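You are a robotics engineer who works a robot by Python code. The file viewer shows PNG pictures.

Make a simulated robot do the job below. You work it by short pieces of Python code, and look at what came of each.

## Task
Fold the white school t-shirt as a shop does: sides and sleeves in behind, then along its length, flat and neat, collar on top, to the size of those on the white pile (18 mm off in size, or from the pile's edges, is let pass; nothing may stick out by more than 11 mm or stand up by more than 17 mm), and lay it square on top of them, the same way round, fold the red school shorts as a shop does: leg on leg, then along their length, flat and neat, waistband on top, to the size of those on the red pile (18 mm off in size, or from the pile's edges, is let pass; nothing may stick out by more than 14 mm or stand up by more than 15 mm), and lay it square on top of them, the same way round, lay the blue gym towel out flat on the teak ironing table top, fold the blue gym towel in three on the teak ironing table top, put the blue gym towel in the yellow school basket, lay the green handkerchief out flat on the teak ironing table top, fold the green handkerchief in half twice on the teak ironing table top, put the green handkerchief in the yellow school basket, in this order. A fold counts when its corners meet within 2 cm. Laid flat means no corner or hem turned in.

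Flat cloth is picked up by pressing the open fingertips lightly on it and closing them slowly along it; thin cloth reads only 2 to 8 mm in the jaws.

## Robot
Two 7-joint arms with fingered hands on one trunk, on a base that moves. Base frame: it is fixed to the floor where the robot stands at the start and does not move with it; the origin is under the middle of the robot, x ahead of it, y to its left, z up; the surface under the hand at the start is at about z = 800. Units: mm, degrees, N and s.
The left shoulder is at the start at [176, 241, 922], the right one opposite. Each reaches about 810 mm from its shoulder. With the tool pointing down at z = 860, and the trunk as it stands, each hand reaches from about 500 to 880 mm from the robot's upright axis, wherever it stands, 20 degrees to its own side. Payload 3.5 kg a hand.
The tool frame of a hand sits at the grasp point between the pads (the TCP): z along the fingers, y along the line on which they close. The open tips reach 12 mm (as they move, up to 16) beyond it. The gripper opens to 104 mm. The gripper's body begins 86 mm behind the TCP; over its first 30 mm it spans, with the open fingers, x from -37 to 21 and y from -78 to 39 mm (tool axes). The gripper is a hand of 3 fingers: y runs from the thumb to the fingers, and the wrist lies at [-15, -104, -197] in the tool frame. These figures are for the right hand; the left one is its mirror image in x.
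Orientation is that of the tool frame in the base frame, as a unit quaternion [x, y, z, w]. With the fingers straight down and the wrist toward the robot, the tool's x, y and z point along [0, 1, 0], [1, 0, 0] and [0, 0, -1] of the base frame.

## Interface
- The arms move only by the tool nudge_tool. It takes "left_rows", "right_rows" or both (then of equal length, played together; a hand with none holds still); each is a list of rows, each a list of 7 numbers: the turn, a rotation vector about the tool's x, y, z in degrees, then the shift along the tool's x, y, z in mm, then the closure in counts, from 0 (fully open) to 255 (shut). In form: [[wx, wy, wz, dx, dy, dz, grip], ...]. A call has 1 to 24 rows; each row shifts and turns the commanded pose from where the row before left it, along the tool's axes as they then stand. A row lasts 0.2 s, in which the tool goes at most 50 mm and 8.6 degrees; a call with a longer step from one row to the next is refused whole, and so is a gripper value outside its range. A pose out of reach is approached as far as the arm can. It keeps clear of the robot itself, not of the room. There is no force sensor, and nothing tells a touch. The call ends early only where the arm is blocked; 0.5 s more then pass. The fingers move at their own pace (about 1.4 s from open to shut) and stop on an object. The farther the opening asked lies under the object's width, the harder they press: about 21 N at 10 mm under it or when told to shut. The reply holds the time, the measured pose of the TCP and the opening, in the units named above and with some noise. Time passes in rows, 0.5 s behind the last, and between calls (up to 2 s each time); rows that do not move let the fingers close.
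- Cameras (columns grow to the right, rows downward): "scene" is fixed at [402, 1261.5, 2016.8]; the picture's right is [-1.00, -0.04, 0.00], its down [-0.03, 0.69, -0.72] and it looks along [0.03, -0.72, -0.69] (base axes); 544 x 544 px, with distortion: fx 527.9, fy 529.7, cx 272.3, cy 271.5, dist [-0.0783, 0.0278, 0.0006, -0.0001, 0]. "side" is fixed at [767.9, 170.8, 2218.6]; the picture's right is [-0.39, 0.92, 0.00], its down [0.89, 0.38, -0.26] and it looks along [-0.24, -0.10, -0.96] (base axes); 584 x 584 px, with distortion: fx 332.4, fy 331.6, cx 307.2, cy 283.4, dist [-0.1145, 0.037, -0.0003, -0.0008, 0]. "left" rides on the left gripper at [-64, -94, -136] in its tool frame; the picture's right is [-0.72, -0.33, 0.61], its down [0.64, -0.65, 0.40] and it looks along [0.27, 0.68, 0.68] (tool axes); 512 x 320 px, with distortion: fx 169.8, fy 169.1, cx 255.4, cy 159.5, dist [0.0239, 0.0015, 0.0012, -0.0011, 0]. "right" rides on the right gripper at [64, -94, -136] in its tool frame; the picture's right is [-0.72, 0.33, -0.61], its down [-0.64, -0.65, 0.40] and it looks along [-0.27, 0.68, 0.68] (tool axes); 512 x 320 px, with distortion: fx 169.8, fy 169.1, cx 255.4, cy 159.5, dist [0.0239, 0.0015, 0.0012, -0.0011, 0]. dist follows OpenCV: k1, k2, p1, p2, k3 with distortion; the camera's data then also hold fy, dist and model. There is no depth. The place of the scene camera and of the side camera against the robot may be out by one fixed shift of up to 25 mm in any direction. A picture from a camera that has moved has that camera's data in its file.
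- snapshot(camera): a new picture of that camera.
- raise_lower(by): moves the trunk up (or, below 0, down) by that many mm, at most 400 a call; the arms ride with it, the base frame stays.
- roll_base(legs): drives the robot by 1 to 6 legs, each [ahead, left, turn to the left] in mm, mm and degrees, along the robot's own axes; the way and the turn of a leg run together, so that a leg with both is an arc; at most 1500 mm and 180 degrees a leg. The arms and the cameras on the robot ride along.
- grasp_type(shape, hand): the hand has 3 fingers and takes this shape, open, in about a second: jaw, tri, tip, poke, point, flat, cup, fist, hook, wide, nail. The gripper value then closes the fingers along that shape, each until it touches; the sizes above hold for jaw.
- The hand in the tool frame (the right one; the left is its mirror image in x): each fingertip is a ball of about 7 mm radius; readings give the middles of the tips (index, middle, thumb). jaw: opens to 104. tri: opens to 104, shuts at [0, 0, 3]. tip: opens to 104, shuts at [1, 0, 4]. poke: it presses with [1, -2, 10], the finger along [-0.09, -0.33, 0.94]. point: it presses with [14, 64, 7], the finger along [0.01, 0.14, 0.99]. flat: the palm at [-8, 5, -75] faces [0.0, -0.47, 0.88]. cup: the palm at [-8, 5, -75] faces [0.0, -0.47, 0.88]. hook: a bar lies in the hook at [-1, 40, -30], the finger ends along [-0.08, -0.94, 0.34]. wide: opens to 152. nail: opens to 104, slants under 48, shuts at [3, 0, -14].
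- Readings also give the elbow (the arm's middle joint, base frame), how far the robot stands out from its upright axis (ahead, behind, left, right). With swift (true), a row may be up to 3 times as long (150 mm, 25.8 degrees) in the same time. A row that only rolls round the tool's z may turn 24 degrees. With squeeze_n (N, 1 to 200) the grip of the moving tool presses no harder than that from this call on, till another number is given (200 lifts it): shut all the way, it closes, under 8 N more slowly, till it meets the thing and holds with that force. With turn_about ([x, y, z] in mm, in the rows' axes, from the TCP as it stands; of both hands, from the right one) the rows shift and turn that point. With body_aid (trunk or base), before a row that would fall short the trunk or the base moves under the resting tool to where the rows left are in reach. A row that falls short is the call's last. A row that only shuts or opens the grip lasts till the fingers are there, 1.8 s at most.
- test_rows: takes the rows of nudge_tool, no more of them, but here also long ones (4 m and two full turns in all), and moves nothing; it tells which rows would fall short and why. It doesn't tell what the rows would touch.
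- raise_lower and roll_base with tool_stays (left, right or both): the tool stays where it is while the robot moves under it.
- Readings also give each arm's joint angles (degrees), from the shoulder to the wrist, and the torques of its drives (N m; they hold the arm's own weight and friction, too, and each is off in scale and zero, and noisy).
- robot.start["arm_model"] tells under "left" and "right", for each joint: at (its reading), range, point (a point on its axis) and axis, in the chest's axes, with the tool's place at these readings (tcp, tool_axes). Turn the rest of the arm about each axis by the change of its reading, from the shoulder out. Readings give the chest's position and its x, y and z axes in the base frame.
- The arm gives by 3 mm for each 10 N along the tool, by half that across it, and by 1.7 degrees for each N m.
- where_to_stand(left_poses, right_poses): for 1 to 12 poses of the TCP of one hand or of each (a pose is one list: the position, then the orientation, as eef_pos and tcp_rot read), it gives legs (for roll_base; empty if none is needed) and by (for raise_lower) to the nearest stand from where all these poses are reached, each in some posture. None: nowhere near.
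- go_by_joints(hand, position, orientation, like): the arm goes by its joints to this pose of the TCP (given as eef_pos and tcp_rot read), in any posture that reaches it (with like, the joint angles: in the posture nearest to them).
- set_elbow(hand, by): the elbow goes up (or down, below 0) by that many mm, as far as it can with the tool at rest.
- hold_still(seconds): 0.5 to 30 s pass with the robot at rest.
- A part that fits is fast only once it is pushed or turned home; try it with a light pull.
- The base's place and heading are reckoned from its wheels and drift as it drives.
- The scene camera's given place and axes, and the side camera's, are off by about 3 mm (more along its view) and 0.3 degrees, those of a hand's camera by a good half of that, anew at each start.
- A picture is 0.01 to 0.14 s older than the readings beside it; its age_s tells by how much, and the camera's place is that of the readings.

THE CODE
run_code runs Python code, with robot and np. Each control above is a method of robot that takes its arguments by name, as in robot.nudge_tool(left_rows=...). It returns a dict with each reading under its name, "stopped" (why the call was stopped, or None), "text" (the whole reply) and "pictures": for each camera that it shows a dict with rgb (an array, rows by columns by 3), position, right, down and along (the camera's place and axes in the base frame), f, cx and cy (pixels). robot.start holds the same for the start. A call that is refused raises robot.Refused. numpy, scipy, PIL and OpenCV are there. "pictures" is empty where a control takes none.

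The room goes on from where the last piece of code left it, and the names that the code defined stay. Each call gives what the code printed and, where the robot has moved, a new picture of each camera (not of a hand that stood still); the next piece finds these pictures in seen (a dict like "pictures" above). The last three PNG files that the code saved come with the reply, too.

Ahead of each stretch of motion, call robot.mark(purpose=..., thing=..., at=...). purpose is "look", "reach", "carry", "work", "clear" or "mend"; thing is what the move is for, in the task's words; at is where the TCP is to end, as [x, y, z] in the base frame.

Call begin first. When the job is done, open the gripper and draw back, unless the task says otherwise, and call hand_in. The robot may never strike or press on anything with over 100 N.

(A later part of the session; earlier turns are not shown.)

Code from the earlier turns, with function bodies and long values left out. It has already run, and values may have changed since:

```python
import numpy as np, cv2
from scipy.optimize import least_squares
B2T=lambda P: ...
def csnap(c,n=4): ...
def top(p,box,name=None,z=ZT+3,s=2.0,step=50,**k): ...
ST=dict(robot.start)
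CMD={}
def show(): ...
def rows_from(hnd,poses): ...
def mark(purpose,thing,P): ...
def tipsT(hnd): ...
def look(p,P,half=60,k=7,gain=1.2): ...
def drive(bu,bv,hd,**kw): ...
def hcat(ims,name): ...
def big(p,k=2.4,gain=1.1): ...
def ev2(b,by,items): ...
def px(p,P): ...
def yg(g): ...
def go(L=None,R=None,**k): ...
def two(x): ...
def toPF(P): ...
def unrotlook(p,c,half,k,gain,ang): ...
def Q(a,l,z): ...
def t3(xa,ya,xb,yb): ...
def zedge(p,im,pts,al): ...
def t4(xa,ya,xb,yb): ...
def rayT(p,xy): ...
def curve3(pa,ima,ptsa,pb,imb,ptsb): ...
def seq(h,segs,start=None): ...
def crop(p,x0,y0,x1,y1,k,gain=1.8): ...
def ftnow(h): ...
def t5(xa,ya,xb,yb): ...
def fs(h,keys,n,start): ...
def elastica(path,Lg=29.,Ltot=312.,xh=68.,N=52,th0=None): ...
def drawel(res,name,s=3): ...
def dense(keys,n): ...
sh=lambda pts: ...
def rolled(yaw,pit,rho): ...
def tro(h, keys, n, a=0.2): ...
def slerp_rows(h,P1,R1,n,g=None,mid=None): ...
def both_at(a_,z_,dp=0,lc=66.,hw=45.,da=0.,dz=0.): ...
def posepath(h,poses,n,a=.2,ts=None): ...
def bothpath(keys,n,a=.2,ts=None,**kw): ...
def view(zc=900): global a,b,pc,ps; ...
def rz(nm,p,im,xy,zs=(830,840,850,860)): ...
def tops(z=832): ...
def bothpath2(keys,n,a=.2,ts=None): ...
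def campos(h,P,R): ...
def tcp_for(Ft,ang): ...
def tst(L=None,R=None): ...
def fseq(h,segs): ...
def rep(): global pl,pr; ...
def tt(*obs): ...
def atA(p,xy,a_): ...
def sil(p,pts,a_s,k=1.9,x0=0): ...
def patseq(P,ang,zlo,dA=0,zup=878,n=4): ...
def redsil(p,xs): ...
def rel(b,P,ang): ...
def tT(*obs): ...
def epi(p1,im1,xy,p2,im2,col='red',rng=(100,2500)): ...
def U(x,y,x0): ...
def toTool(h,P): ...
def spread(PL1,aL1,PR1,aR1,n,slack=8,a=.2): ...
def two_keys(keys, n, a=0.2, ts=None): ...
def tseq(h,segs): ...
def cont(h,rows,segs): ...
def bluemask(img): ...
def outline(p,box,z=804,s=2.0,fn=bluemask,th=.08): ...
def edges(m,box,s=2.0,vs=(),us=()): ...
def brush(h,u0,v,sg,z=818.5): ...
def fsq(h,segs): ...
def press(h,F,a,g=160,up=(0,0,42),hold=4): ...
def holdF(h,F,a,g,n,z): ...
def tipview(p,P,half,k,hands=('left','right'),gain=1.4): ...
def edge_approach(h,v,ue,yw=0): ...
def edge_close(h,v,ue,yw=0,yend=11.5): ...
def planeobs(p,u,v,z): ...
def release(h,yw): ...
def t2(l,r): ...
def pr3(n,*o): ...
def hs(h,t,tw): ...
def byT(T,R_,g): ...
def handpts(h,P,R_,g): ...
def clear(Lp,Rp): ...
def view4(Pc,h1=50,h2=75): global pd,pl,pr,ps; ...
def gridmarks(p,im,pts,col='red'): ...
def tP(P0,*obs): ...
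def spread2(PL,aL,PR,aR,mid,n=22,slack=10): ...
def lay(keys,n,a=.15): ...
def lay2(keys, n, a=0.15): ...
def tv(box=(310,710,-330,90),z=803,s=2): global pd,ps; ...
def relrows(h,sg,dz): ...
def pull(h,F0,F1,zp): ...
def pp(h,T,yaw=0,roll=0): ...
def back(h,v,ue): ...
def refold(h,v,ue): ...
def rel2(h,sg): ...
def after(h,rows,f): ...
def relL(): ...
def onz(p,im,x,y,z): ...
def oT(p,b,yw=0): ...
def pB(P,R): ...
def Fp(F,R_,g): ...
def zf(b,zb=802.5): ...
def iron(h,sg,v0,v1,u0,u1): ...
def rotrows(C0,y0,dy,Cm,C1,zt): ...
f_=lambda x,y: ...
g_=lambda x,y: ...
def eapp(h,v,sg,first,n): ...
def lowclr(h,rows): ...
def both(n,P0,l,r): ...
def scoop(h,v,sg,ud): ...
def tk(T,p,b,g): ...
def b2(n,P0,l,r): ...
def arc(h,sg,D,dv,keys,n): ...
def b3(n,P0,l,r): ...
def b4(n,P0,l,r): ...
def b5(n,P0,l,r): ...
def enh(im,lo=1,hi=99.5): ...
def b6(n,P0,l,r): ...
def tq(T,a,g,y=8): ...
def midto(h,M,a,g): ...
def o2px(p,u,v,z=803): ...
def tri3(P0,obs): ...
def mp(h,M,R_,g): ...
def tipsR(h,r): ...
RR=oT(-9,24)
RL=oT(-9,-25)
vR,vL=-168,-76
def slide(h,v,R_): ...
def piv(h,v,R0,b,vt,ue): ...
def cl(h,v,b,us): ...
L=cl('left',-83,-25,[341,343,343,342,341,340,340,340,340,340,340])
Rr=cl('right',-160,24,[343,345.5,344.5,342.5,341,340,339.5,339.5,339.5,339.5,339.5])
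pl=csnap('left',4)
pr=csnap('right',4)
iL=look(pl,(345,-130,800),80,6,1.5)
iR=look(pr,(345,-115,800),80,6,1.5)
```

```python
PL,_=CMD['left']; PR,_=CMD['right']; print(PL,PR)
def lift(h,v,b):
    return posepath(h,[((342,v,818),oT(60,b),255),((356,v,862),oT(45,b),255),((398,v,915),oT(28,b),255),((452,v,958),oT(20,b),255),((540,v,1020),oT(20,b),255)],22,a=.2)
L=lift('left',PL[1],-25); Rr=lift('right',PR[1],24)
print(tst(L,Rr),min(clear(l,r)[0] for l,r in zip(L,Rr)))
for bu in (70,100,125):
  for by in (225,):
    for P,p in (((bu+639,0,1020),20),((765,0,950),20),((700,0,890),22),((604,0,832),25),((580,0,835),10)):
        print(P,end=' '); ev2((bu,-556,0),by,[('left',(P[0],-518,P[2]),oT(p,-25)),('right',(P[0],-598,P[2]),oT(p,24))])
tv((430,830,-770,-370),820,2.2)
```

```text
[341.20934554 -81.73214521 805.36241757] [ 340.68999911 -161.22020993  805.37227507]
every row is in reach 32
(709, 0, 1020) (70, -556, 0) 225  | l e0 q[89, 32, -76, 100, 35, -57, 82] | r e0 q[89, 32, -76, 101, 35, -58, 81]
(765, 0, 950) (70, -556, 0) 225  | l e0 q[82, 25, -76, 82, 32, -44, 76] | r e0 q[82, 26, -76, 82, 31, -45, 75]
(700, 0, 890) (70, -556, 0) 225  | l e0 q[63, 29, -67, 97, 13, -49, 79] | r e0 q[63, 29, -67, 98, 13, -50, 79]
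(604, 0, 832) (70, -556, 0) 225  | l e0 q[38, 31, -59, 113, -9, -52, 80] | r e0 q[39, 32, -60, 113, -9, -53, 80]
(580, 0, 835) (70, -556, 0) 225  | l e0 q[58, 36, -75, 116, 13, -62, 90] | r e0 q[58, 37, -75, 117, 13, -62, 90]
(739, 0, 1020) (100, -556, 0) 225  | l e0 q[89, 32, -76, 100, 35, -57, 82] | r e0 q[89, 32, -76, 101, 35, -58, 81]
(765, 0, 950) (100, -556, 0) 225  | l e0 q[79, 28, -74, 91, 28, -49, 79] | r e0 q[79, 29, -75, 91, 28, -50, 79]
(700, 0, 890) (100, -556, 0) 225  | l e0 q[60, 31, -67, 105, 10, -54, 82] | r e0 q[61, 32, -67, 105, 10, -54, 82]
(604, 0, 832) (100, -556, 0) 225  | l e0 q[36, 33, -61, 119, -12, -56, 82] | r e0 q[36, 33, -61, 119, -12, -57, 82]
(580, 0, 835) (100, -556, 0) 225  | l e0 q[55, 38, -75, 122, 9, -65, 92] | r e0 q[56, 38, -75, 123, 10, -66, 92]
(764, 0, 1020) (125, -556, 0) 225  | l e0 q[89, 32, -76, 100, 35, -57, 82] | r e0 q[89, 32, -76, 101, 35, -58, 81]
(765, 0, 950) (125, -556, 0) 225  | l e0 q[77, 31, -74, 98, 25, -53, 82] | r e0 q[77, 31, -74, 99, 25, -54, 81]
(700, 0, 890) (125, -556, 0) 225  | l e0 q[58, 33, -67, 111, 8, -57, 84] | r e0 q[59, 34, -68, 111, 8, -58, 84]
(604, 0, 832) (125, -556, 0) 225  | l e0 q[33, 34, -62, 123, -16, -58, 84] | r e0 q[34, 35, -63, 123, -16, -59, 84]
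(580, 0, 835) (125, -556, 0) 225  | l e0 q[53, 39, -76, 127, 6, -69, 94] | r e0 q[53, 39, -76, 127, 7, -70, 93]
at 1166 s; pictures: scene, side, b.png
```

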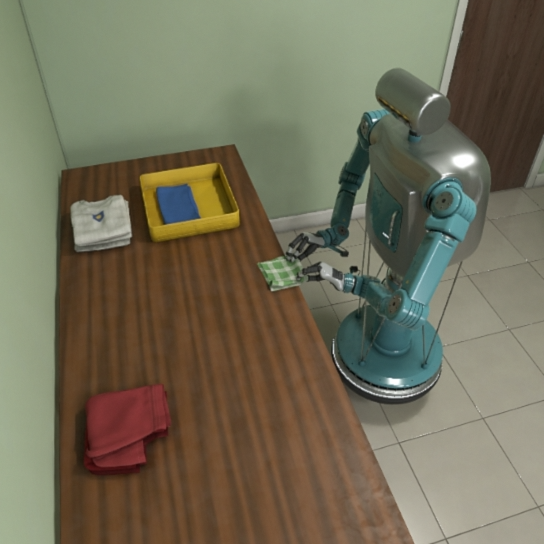

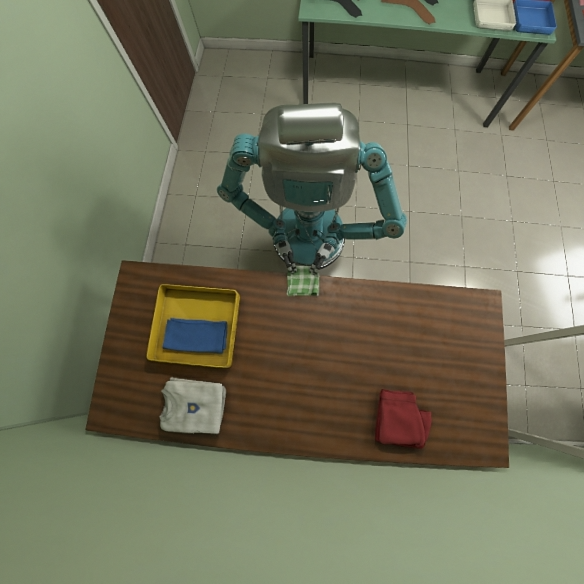

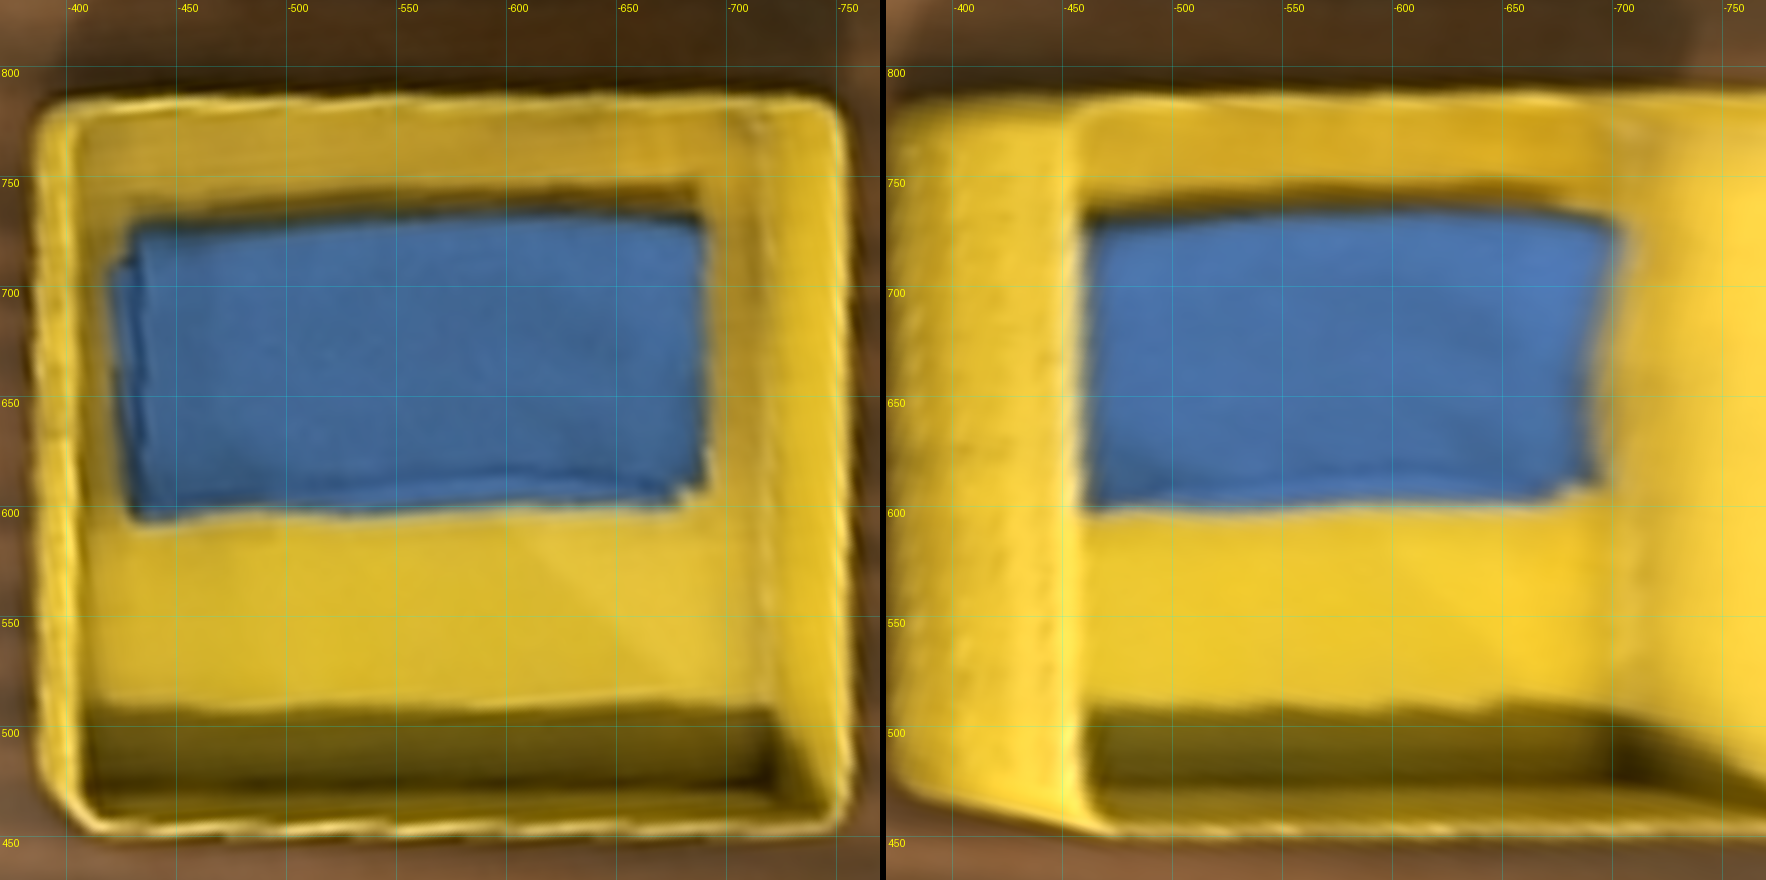

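```python
mark('carry','green handkerchief',Rr[-1][0])
go(L,Rr); show()
pl=csnap('left',4); pr=csnap('right',4); ps=csnap('scene',6)
iL=look(pl,(545,-121,960),80,6,1.4); iR=look(pr,(545,-121,960),80,6,1.4)
hcat([iL,iR],'a.png'); hcat([look(ps,(545,-121,960),45,10,1.4),look(csnap('side',4),(545,-121,960),45,10,1.4)],'b.png')
print([np.round(B2T(ST[h+'_elbow'])) for h in ('left','right')])
```

```text
left P [ 539.3  -80.4 1018.1] ypr [ -9.1  22.1 -23.5] w 0.2 meas-cmd [-0.7  1.3 -1.9] tips [[-7.0, 2.4, 4.1], [11.6, 4.9, 4.3], [-0.8, -11.9, 4.3]] tipz [1011.2 1004.5 1003.7]
     q [96.8, 34.1, -87.0, 102.2, 35.7, -53.1, 90.5] tau [12.18, 1.01, 7.07, -0.41, -0.77, 0.08, 0.04]
right P [ 539.6 -161.9 1019.9] ypr [ 8.7 21.8 22.9] w 0.0 meas-cmd [-0.4 -0.6 -0.1] tips [[4.8, 1.4, 4.1], [-11.3, 4.2, 5.0], [-1.5, -12.5, 4.6]] tipz [1011.7 1005.7 1004.1]
     q [62.5, 16.8, -38.5, 101.4, 24.1, -73.1, 52.3] tau [18.81, -0.53, 2.87, 4.14, -0.5, 0.92, 0.14]
[array([ 256.,  256., 1138.]), array([ 208., -438.,  991.])]
at 1172 s; pictures: scene, right, left, side, a.png, b.png
```

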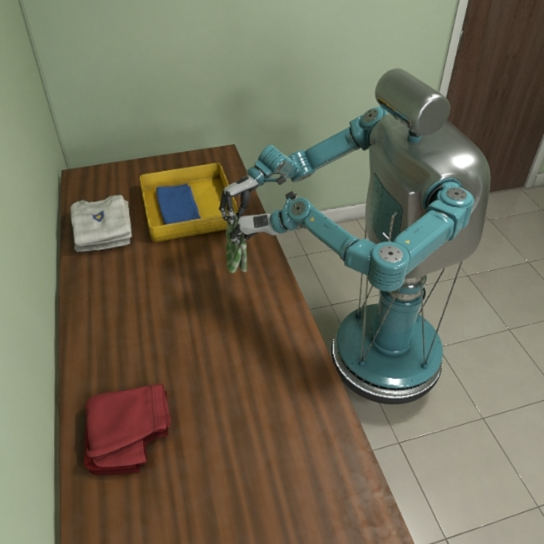

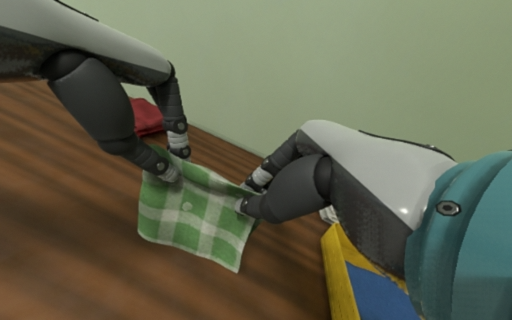

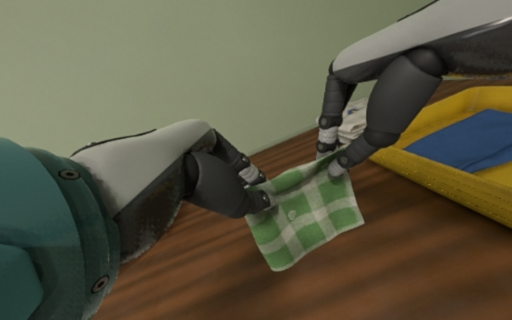

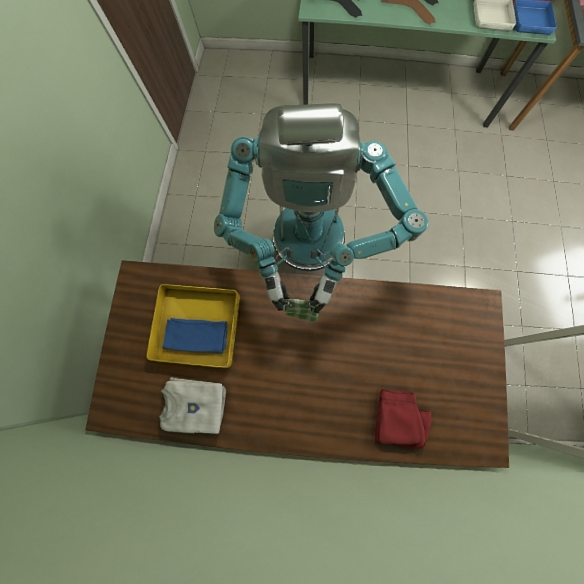

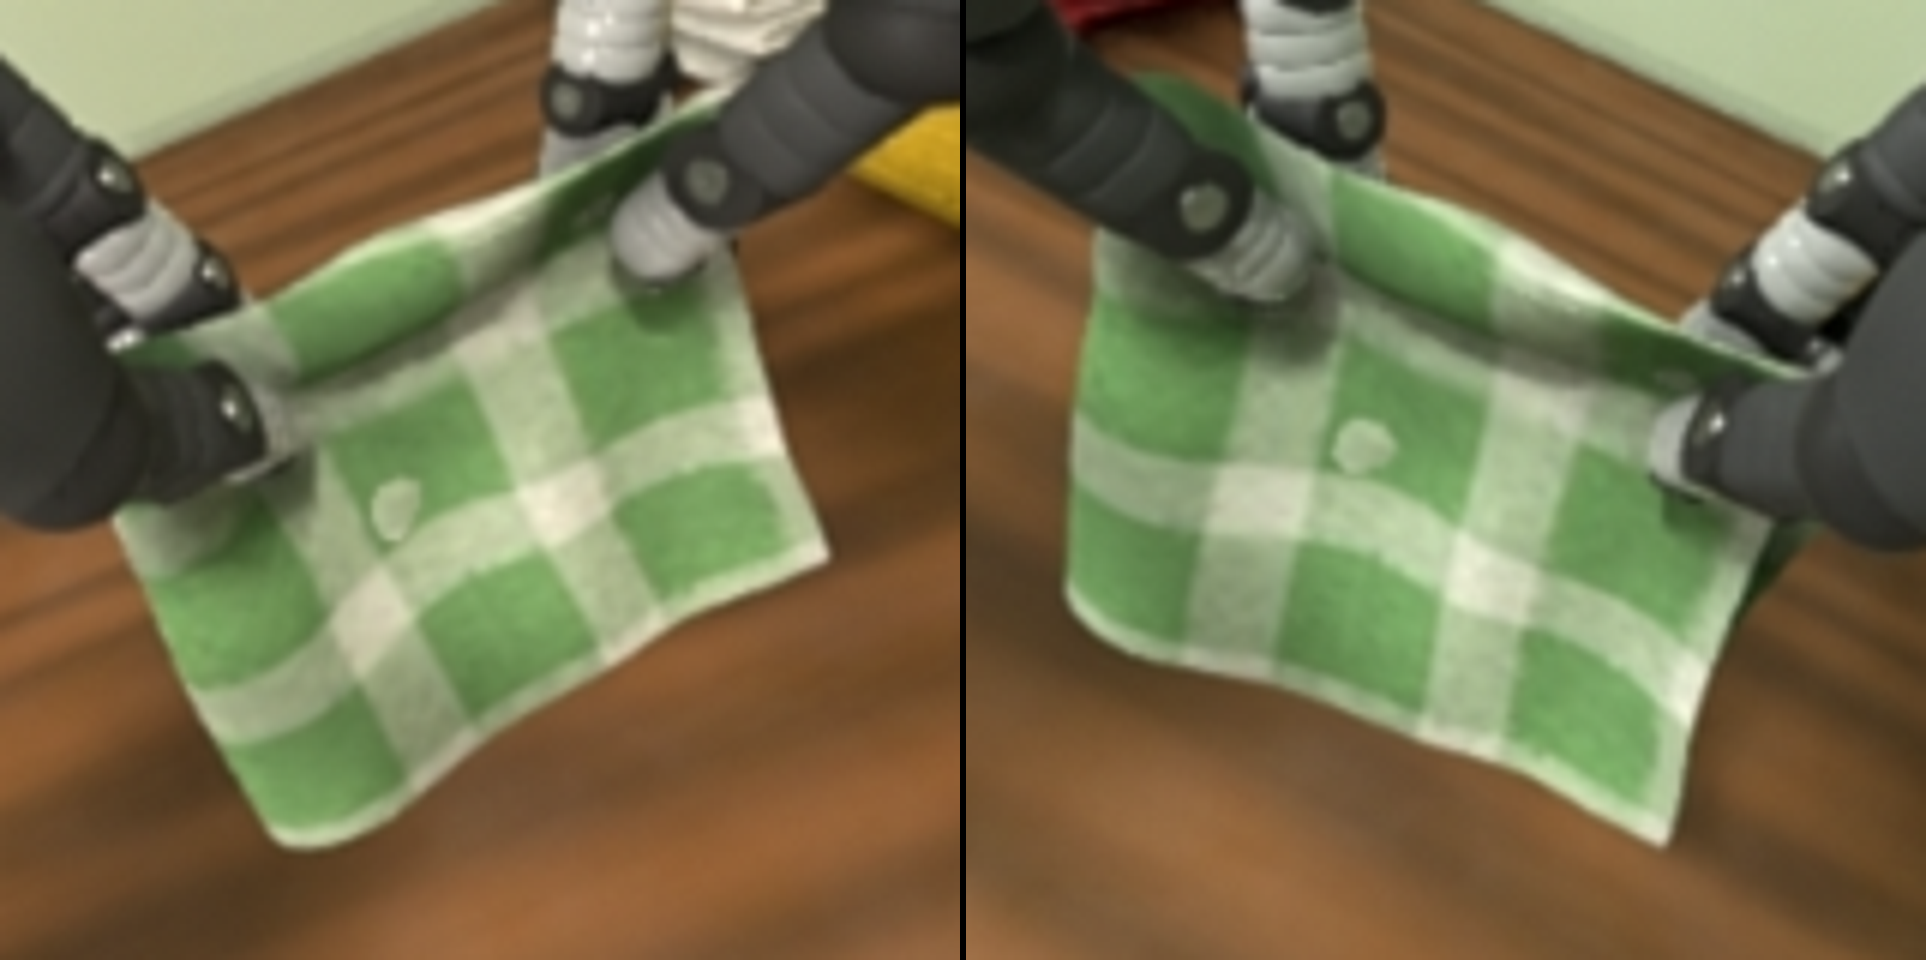

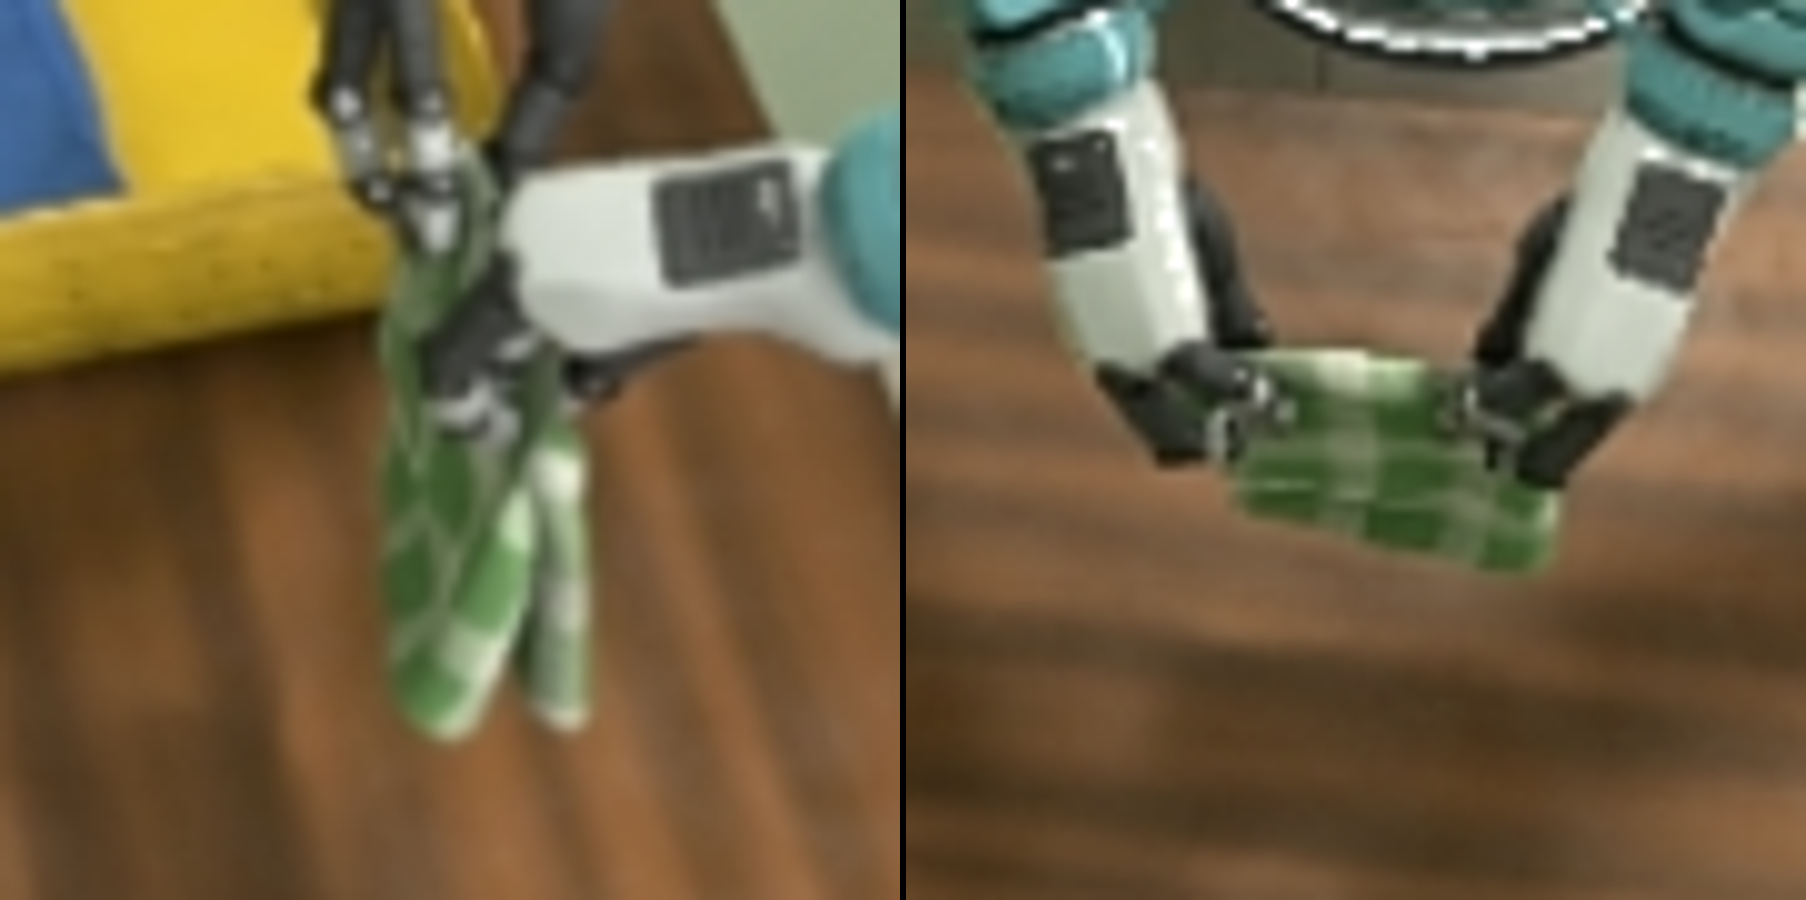

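```python
X=b5('BR',(545,-180,900),(830,558),(1665,846))
b5('low left',(545,-60,900),(282,845),(1075,612))
b5('low mid',(545,-130,900),(632,645),(1460,748))
b5('crease mid',(530,-130,1030),(490,205),(1545,265))
print(ST.get('stands_out') or [ (k,ST[k]) for k in ST if 'out' in k])
if X[2]>885:
    mark('carry','green handkerchief',(729,-598,1020))
    r=drive(90,-556,0); print(r['stopped']); show()
    pl=csnap('left',4); pr=csnap('right',4); ps=csnap('scene',6); pd=csnap('side',6)
    hcat([tipview(ps,(729,-558,980),45,10),tipview(pd,(729,-558,1000),45,10)],'b.png')
    hcat([big(pl,1.9),big(pr,1.9)],'a.png')
    print([np.round(B2T(ST[h+'_elbow'])) for h in ('left','right')])
```

```text
BR (array([ 544.1, -194. ,  889.3]), np.float64(1.6))
low left (array([535. , -51.4, 892.4]), np.float64(3.1))
low mid (array([ 542.4, -142.1,  892.8]), np.float64(2.1))
crease mid (array([ 525.8, -129.2, 1035.4]), np.float64(0.8))
[('stands out', [673.0, 240.0, 447.0, 380.0]), ("left joints allow a turn about the tool's z of", [40.0, -130.0]), ("right joints allow a turn about the tool's z of", [70.0, -130.0])]
base [  96.  -551.2   -0.4] t 1174.7
None
left P [ 732.  -514.9 1018.2] ypr [ -9.2  22.  -23.6] w 0.2 meas-cmd [0. 0. 0.] tips [[-7.0, 2.4, 4.1], [11.6, 4.9, 4.3], [-0.8, -11.9, 4.3]] tipz [1011.3 1004.6 1003.8]
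     q [96.8, 34.0, -87.0, 102.0, 35.6, -53.1, 90.5] tau [12.01, 1.49, 6.82, -0.15, -0.62, 0.11, 0.04]
right P [ 732.  -595.5 1020.3] ypr [ 8.4 21.8 22.9] w 0.0 meas-cmd [0. 0. 0.] tips [[4.8, 1.4, 4.1], [-11.3, 4.2, 5.0], [-1.5, -12.5, 4.6]] tipz [1012.1 1006.1 1004.5]
     q [62.5, 16.8, -38.6, 101.4, 24.0, -73.1, 52.3] tau [18.89, -0.47, 2.95, 4.02, -0.44, 0.76, 0.09]
[array([ 432., -184., 1137.]), array([ 378., -876.,  990.])]
at 1175 s; pictures: scene, right, left, side, b.png, a.png
```

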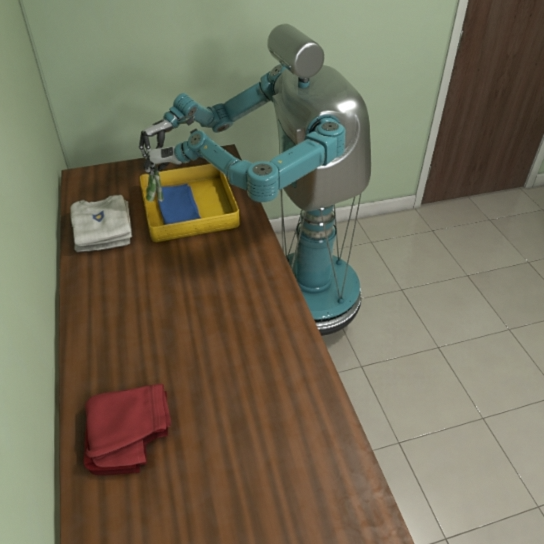

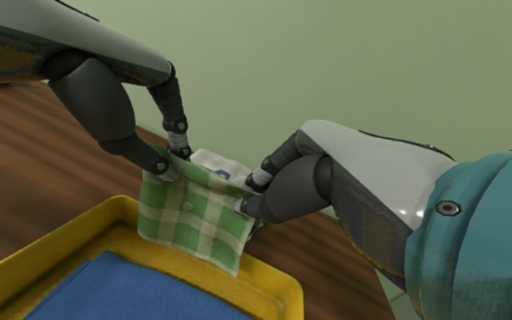

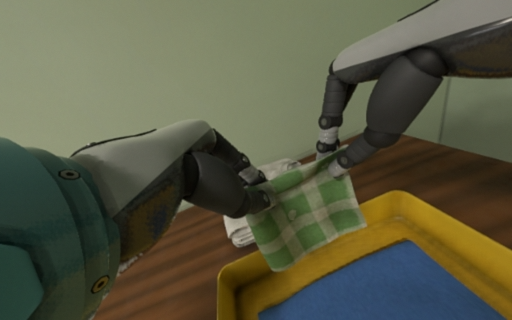

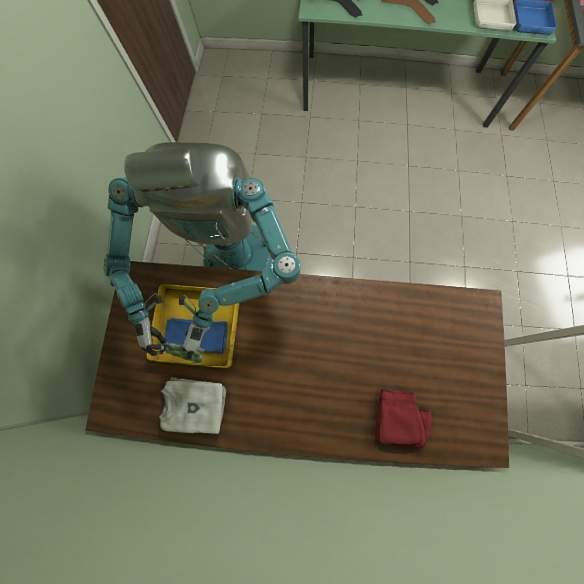

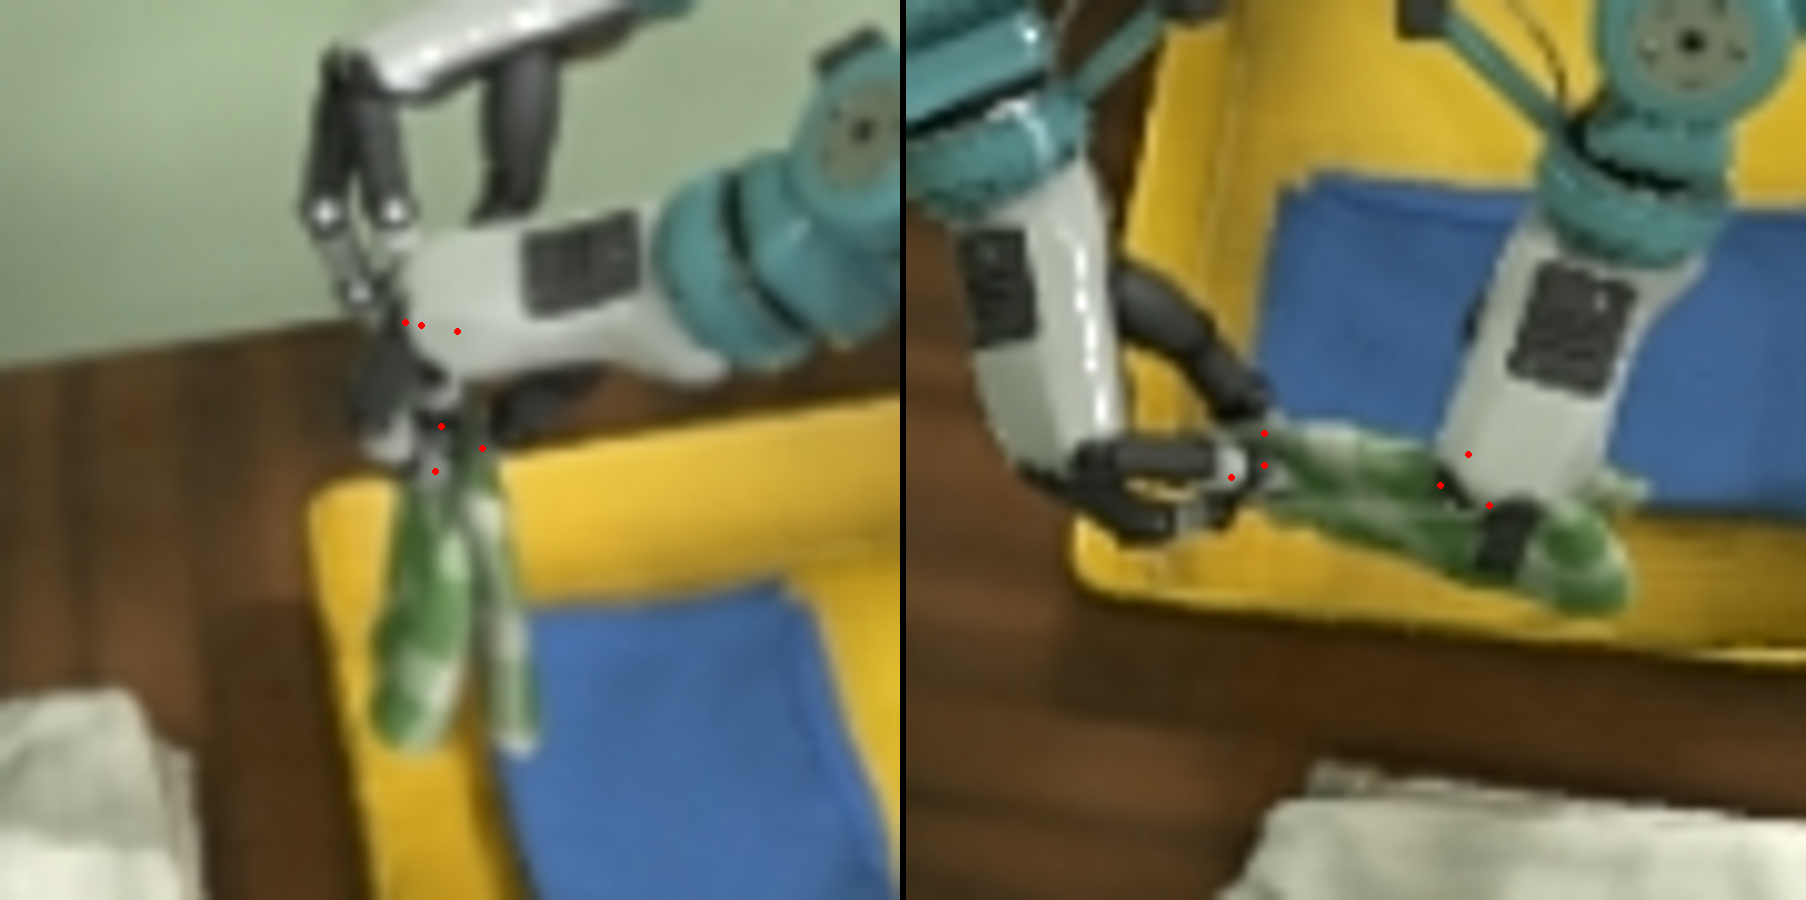

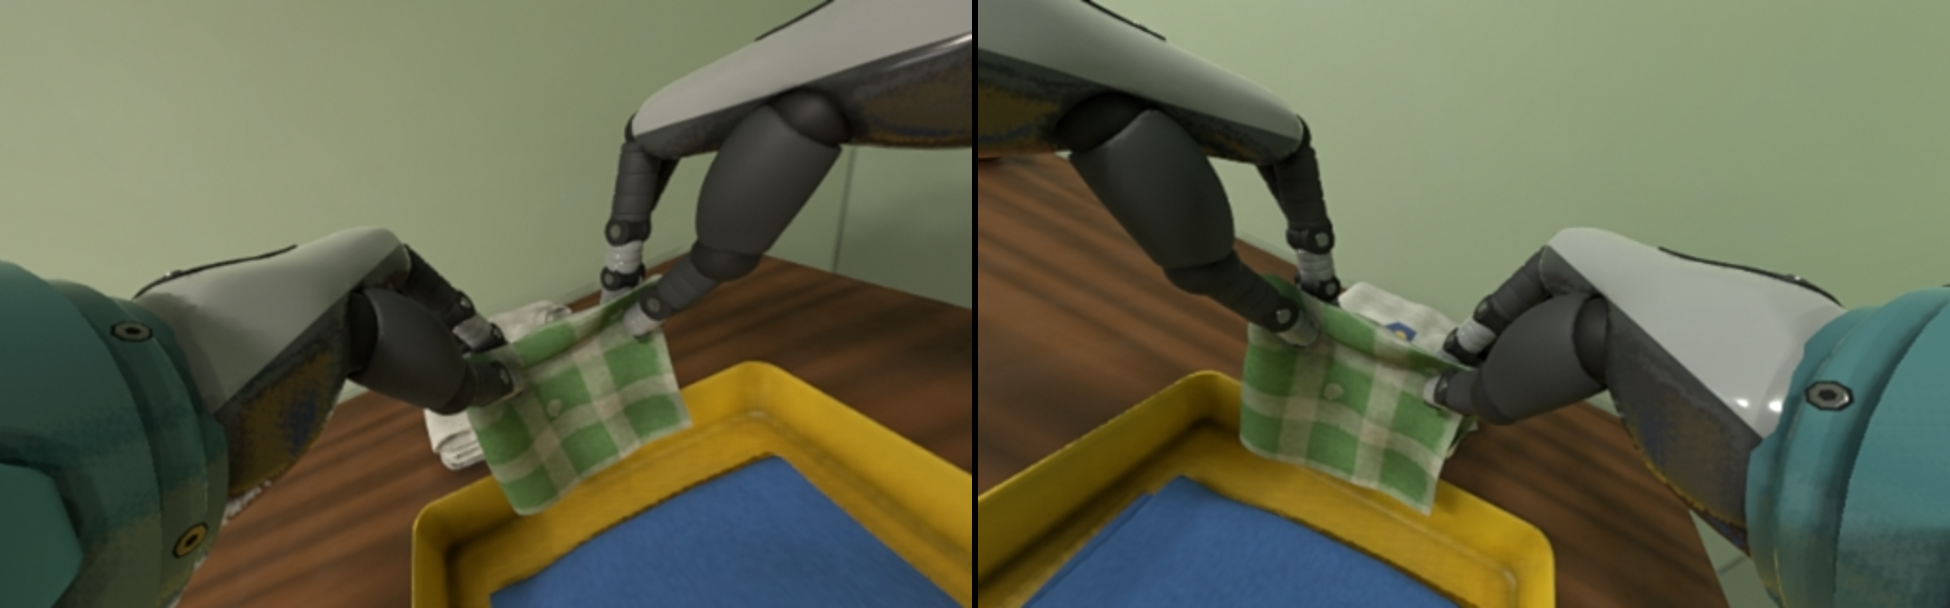

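```python
hcat([top(pl,(580,830,-770,-370),None,z=820,s=2.3,gain=1.7),top(pr,(580,830,-770,-370),None,z=820,s=2.3,gain=1.7)],'a.png')
hcat([top(pl,(580,830,-770,-370),None,z=871,s=2.3,gain=1.7),top(pr,(580,830,-770,-370),None,z=871,s=2.3,gain=1.7)],'b.png')
```

```text
at 1175 s; pictures: a.png, b.png
```

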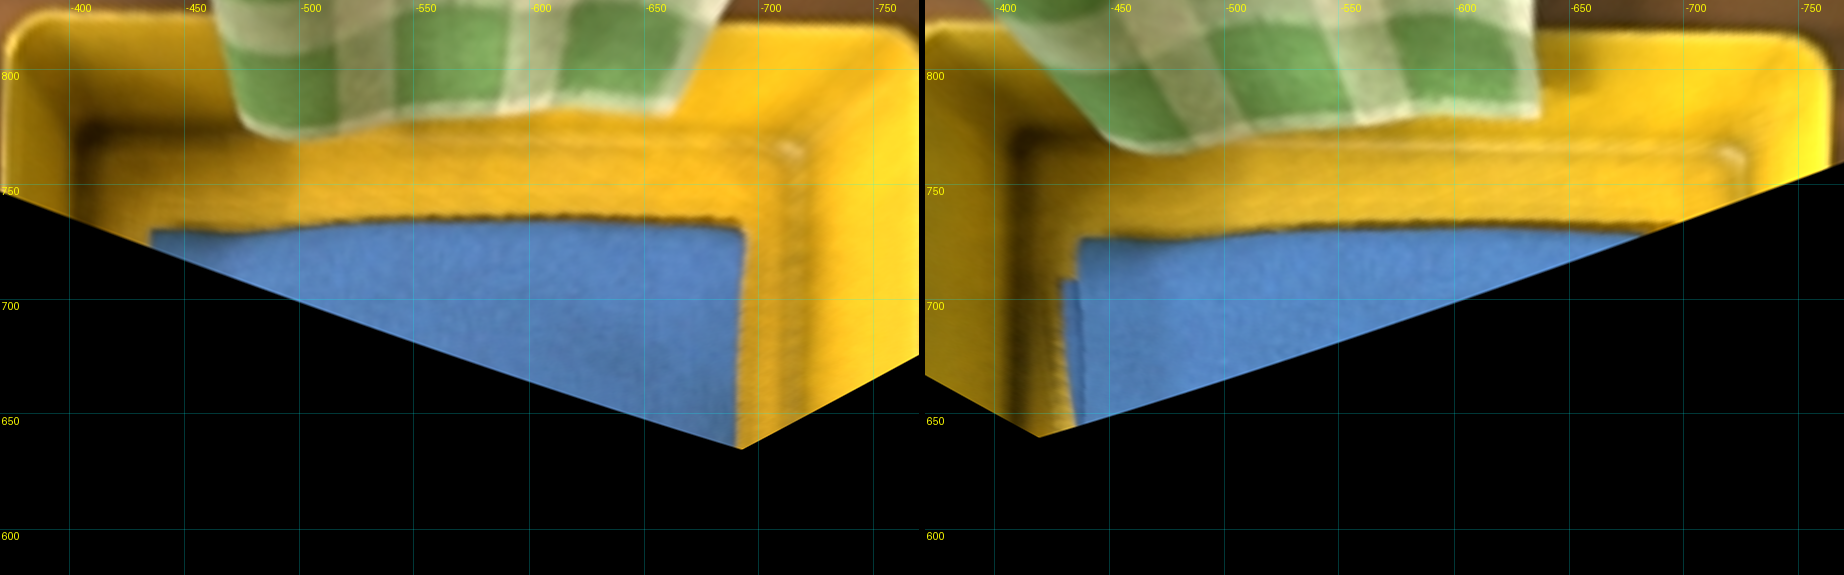

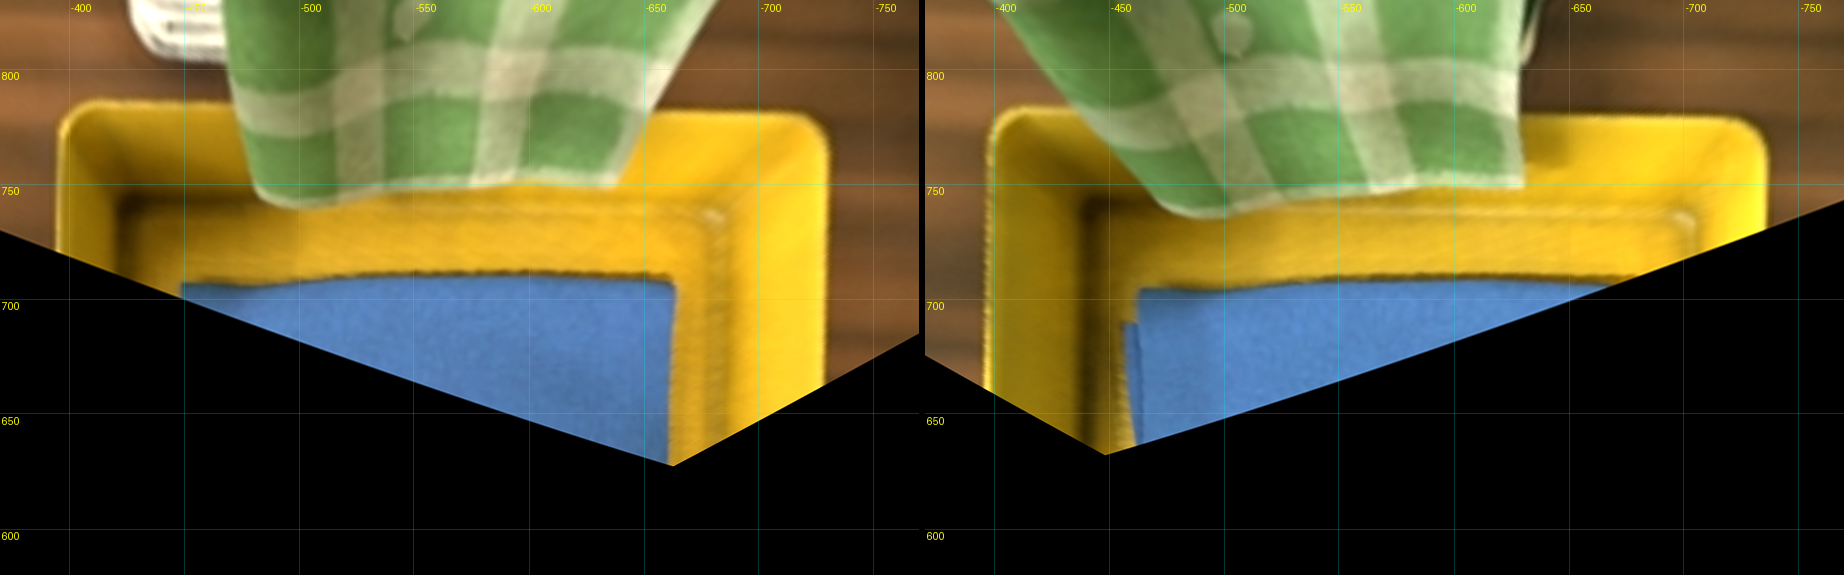

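```python
vl,vr=-518.3,-597.8
def lay(h,v,b):
    ks=[((735,v,980),oT(20,b),255),((728,v,953),oT(20,b),255),((706,v,940),oT(21,b),255),((677,v,915),oT(23,b),255),((648,v,883),oT(25,b),255),((624,v,854),oT(26,b),255),((610,v,838),oT(26,b),255)]
    return posepath(h,ks,24,a=.15)
L=lay('left',vl,-25); Rr=lay('right',vr,24)
def rimclr(h,r):
    A=handpts(h,*r); o=[]
    dz=np.maximum(A[:,2]-871,0)
    o.append((np.hypot(np.maximum(np.abs(A[:,0]-466)-4,0),dz)-A[:,3]).min())
    for v0 in(-397,-729): o.append((np.hypot(np.maximum(np.abs(A[:,1]-v0)-4,0),dz)-A[:,3]).min())
    return np.round(o).astype(int).tolist()
print(tst(L,Rr),min(clear(l,r)[0] for l,r in zip(L,Rr)))
print(rimclr('left',L[-1]),rimclr('right',Rr[-1]))
t=robot.test_rows(left_rows=rows_from('left',L),right_rows=rows_from('right',Rr)); print(t['text'][:900])
for xy in ((148,258),(165,190),(178,150)):
    s_=least_squares(lambda X: np.array(px(pd,(X[0],X[1],0)))-np.array(xy),[0.,-1000.],diff_step=1e-4,x_scale=100); print(xy,np.round(s_.x))
s_=least_squares(lambda X: np.array(px(pd,(X[0],X[1],800)))-np.array((122,262)),[350.,-900.],diff_step=1e-4); print('table corner',np.round(s_.x))
```

```text
every row is in reach 32
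[20, 32, 192] [21, 181, 41]
every row is in reach
left fingertips at the last pose, as now bent (base frame): [[724.0, -339.0, 839.0], [726.0, -322.0, 833.0], [712.0, -337.0, 830.0]]
right fingertips at the last pose, as now bent (base frame): [[744.0, -403.0, 838.0], [753.0, -415.0, 832.0], [733.0, -412.0, 829.0]]
(148, 258) [   78. -1285.]
(165, 190) [ -483. -1275.]
(178, 150) [ -855. -1249.]
table corner [ 360. -969.]
at 1176 s; pictures: scene, side
```

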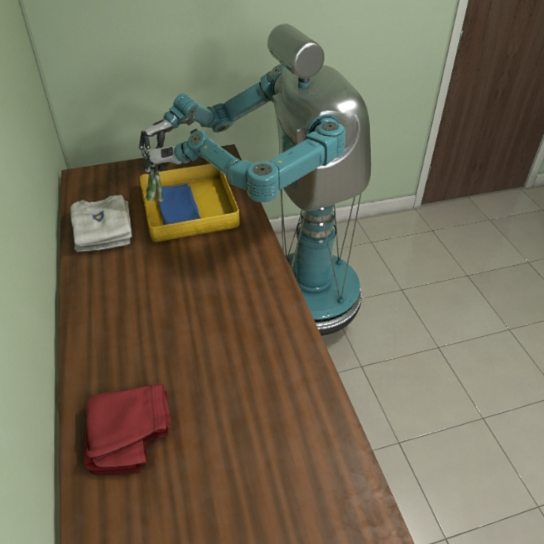

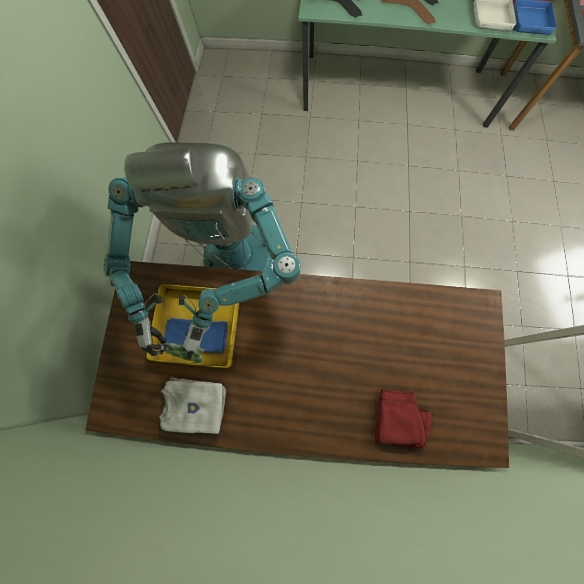

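```python
def lay1(h,v,b):
    return posepath(h,[((735,v,980),oT(20,b),255),((728,v,953),oT(20,b),255),((706,v,940),oT(21,b),255),((684,v,921),oT(22,b),255)],13,a=.2)
L=lay1('left',vl,-25); Rr=lay1('right',vr,24)
mark('carry','green handkerchief',(610,vr,838))
go(L,Rr); show()
pl=csnap('left',4); pr=csnap('right',4); ps=csnap('scene',6); pd=csnap('side',6)
iL=look(pl,(700,-558,860),80,6,1.5); iR=look(pr,(700,-558,860),80,6,1.5)
hcat([iL,iR],'a.png'); hcat([look(ps,(700,-558,860),40,11,1.4),look(pd,(700,-558,860),35,12,1.4)],'b.png')
print([np.round(B2T(ST[h+'_elbow'])) for h in ('left','right')])
```

```text
left P [ 684.5 -518.4  921.6] ypr [-10.   24.  -22.9] w 0.2 meas-cmd [ 0.5 -0.1  0.6] tips [[-7.0, 2.4, 4.1], [11.6, 4.9, 4.3], [-0.8, -11.9, 4.3]] tipz [914.8 908.3 906.8]
     q [81.4, 36.0, -88.6, 110.9, 12.4, -56.2, 101.2] tau [11.08, 0.63, 6.6, 1.51, -0.69, 0.23, 0.08]
right P [ 682.9 -597.7  919.9] ypr [ 9.9 24.2 21.9] w 0.0 meas-cmd [-1.1  0.1 -1.1] tips [[4.8, 1.4, 4.1], [-11.3, 4.2, 5.0], [-1.5, -12.5, 4.6]] tipz [911.8 906.  903.7]
     q [44.5, 21.0, -41.4, 110.9, 11.4, -63.8, 55.6] tau [14.68, -0.51, 2.33, 5.6, -0.38, 0.89, 0.22]
[array([ 415., -175., 1067.]), array([ 311., -898.,  925.])]
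at 1180 s; pictures: scene, right, left, side, a.png, b.png
```

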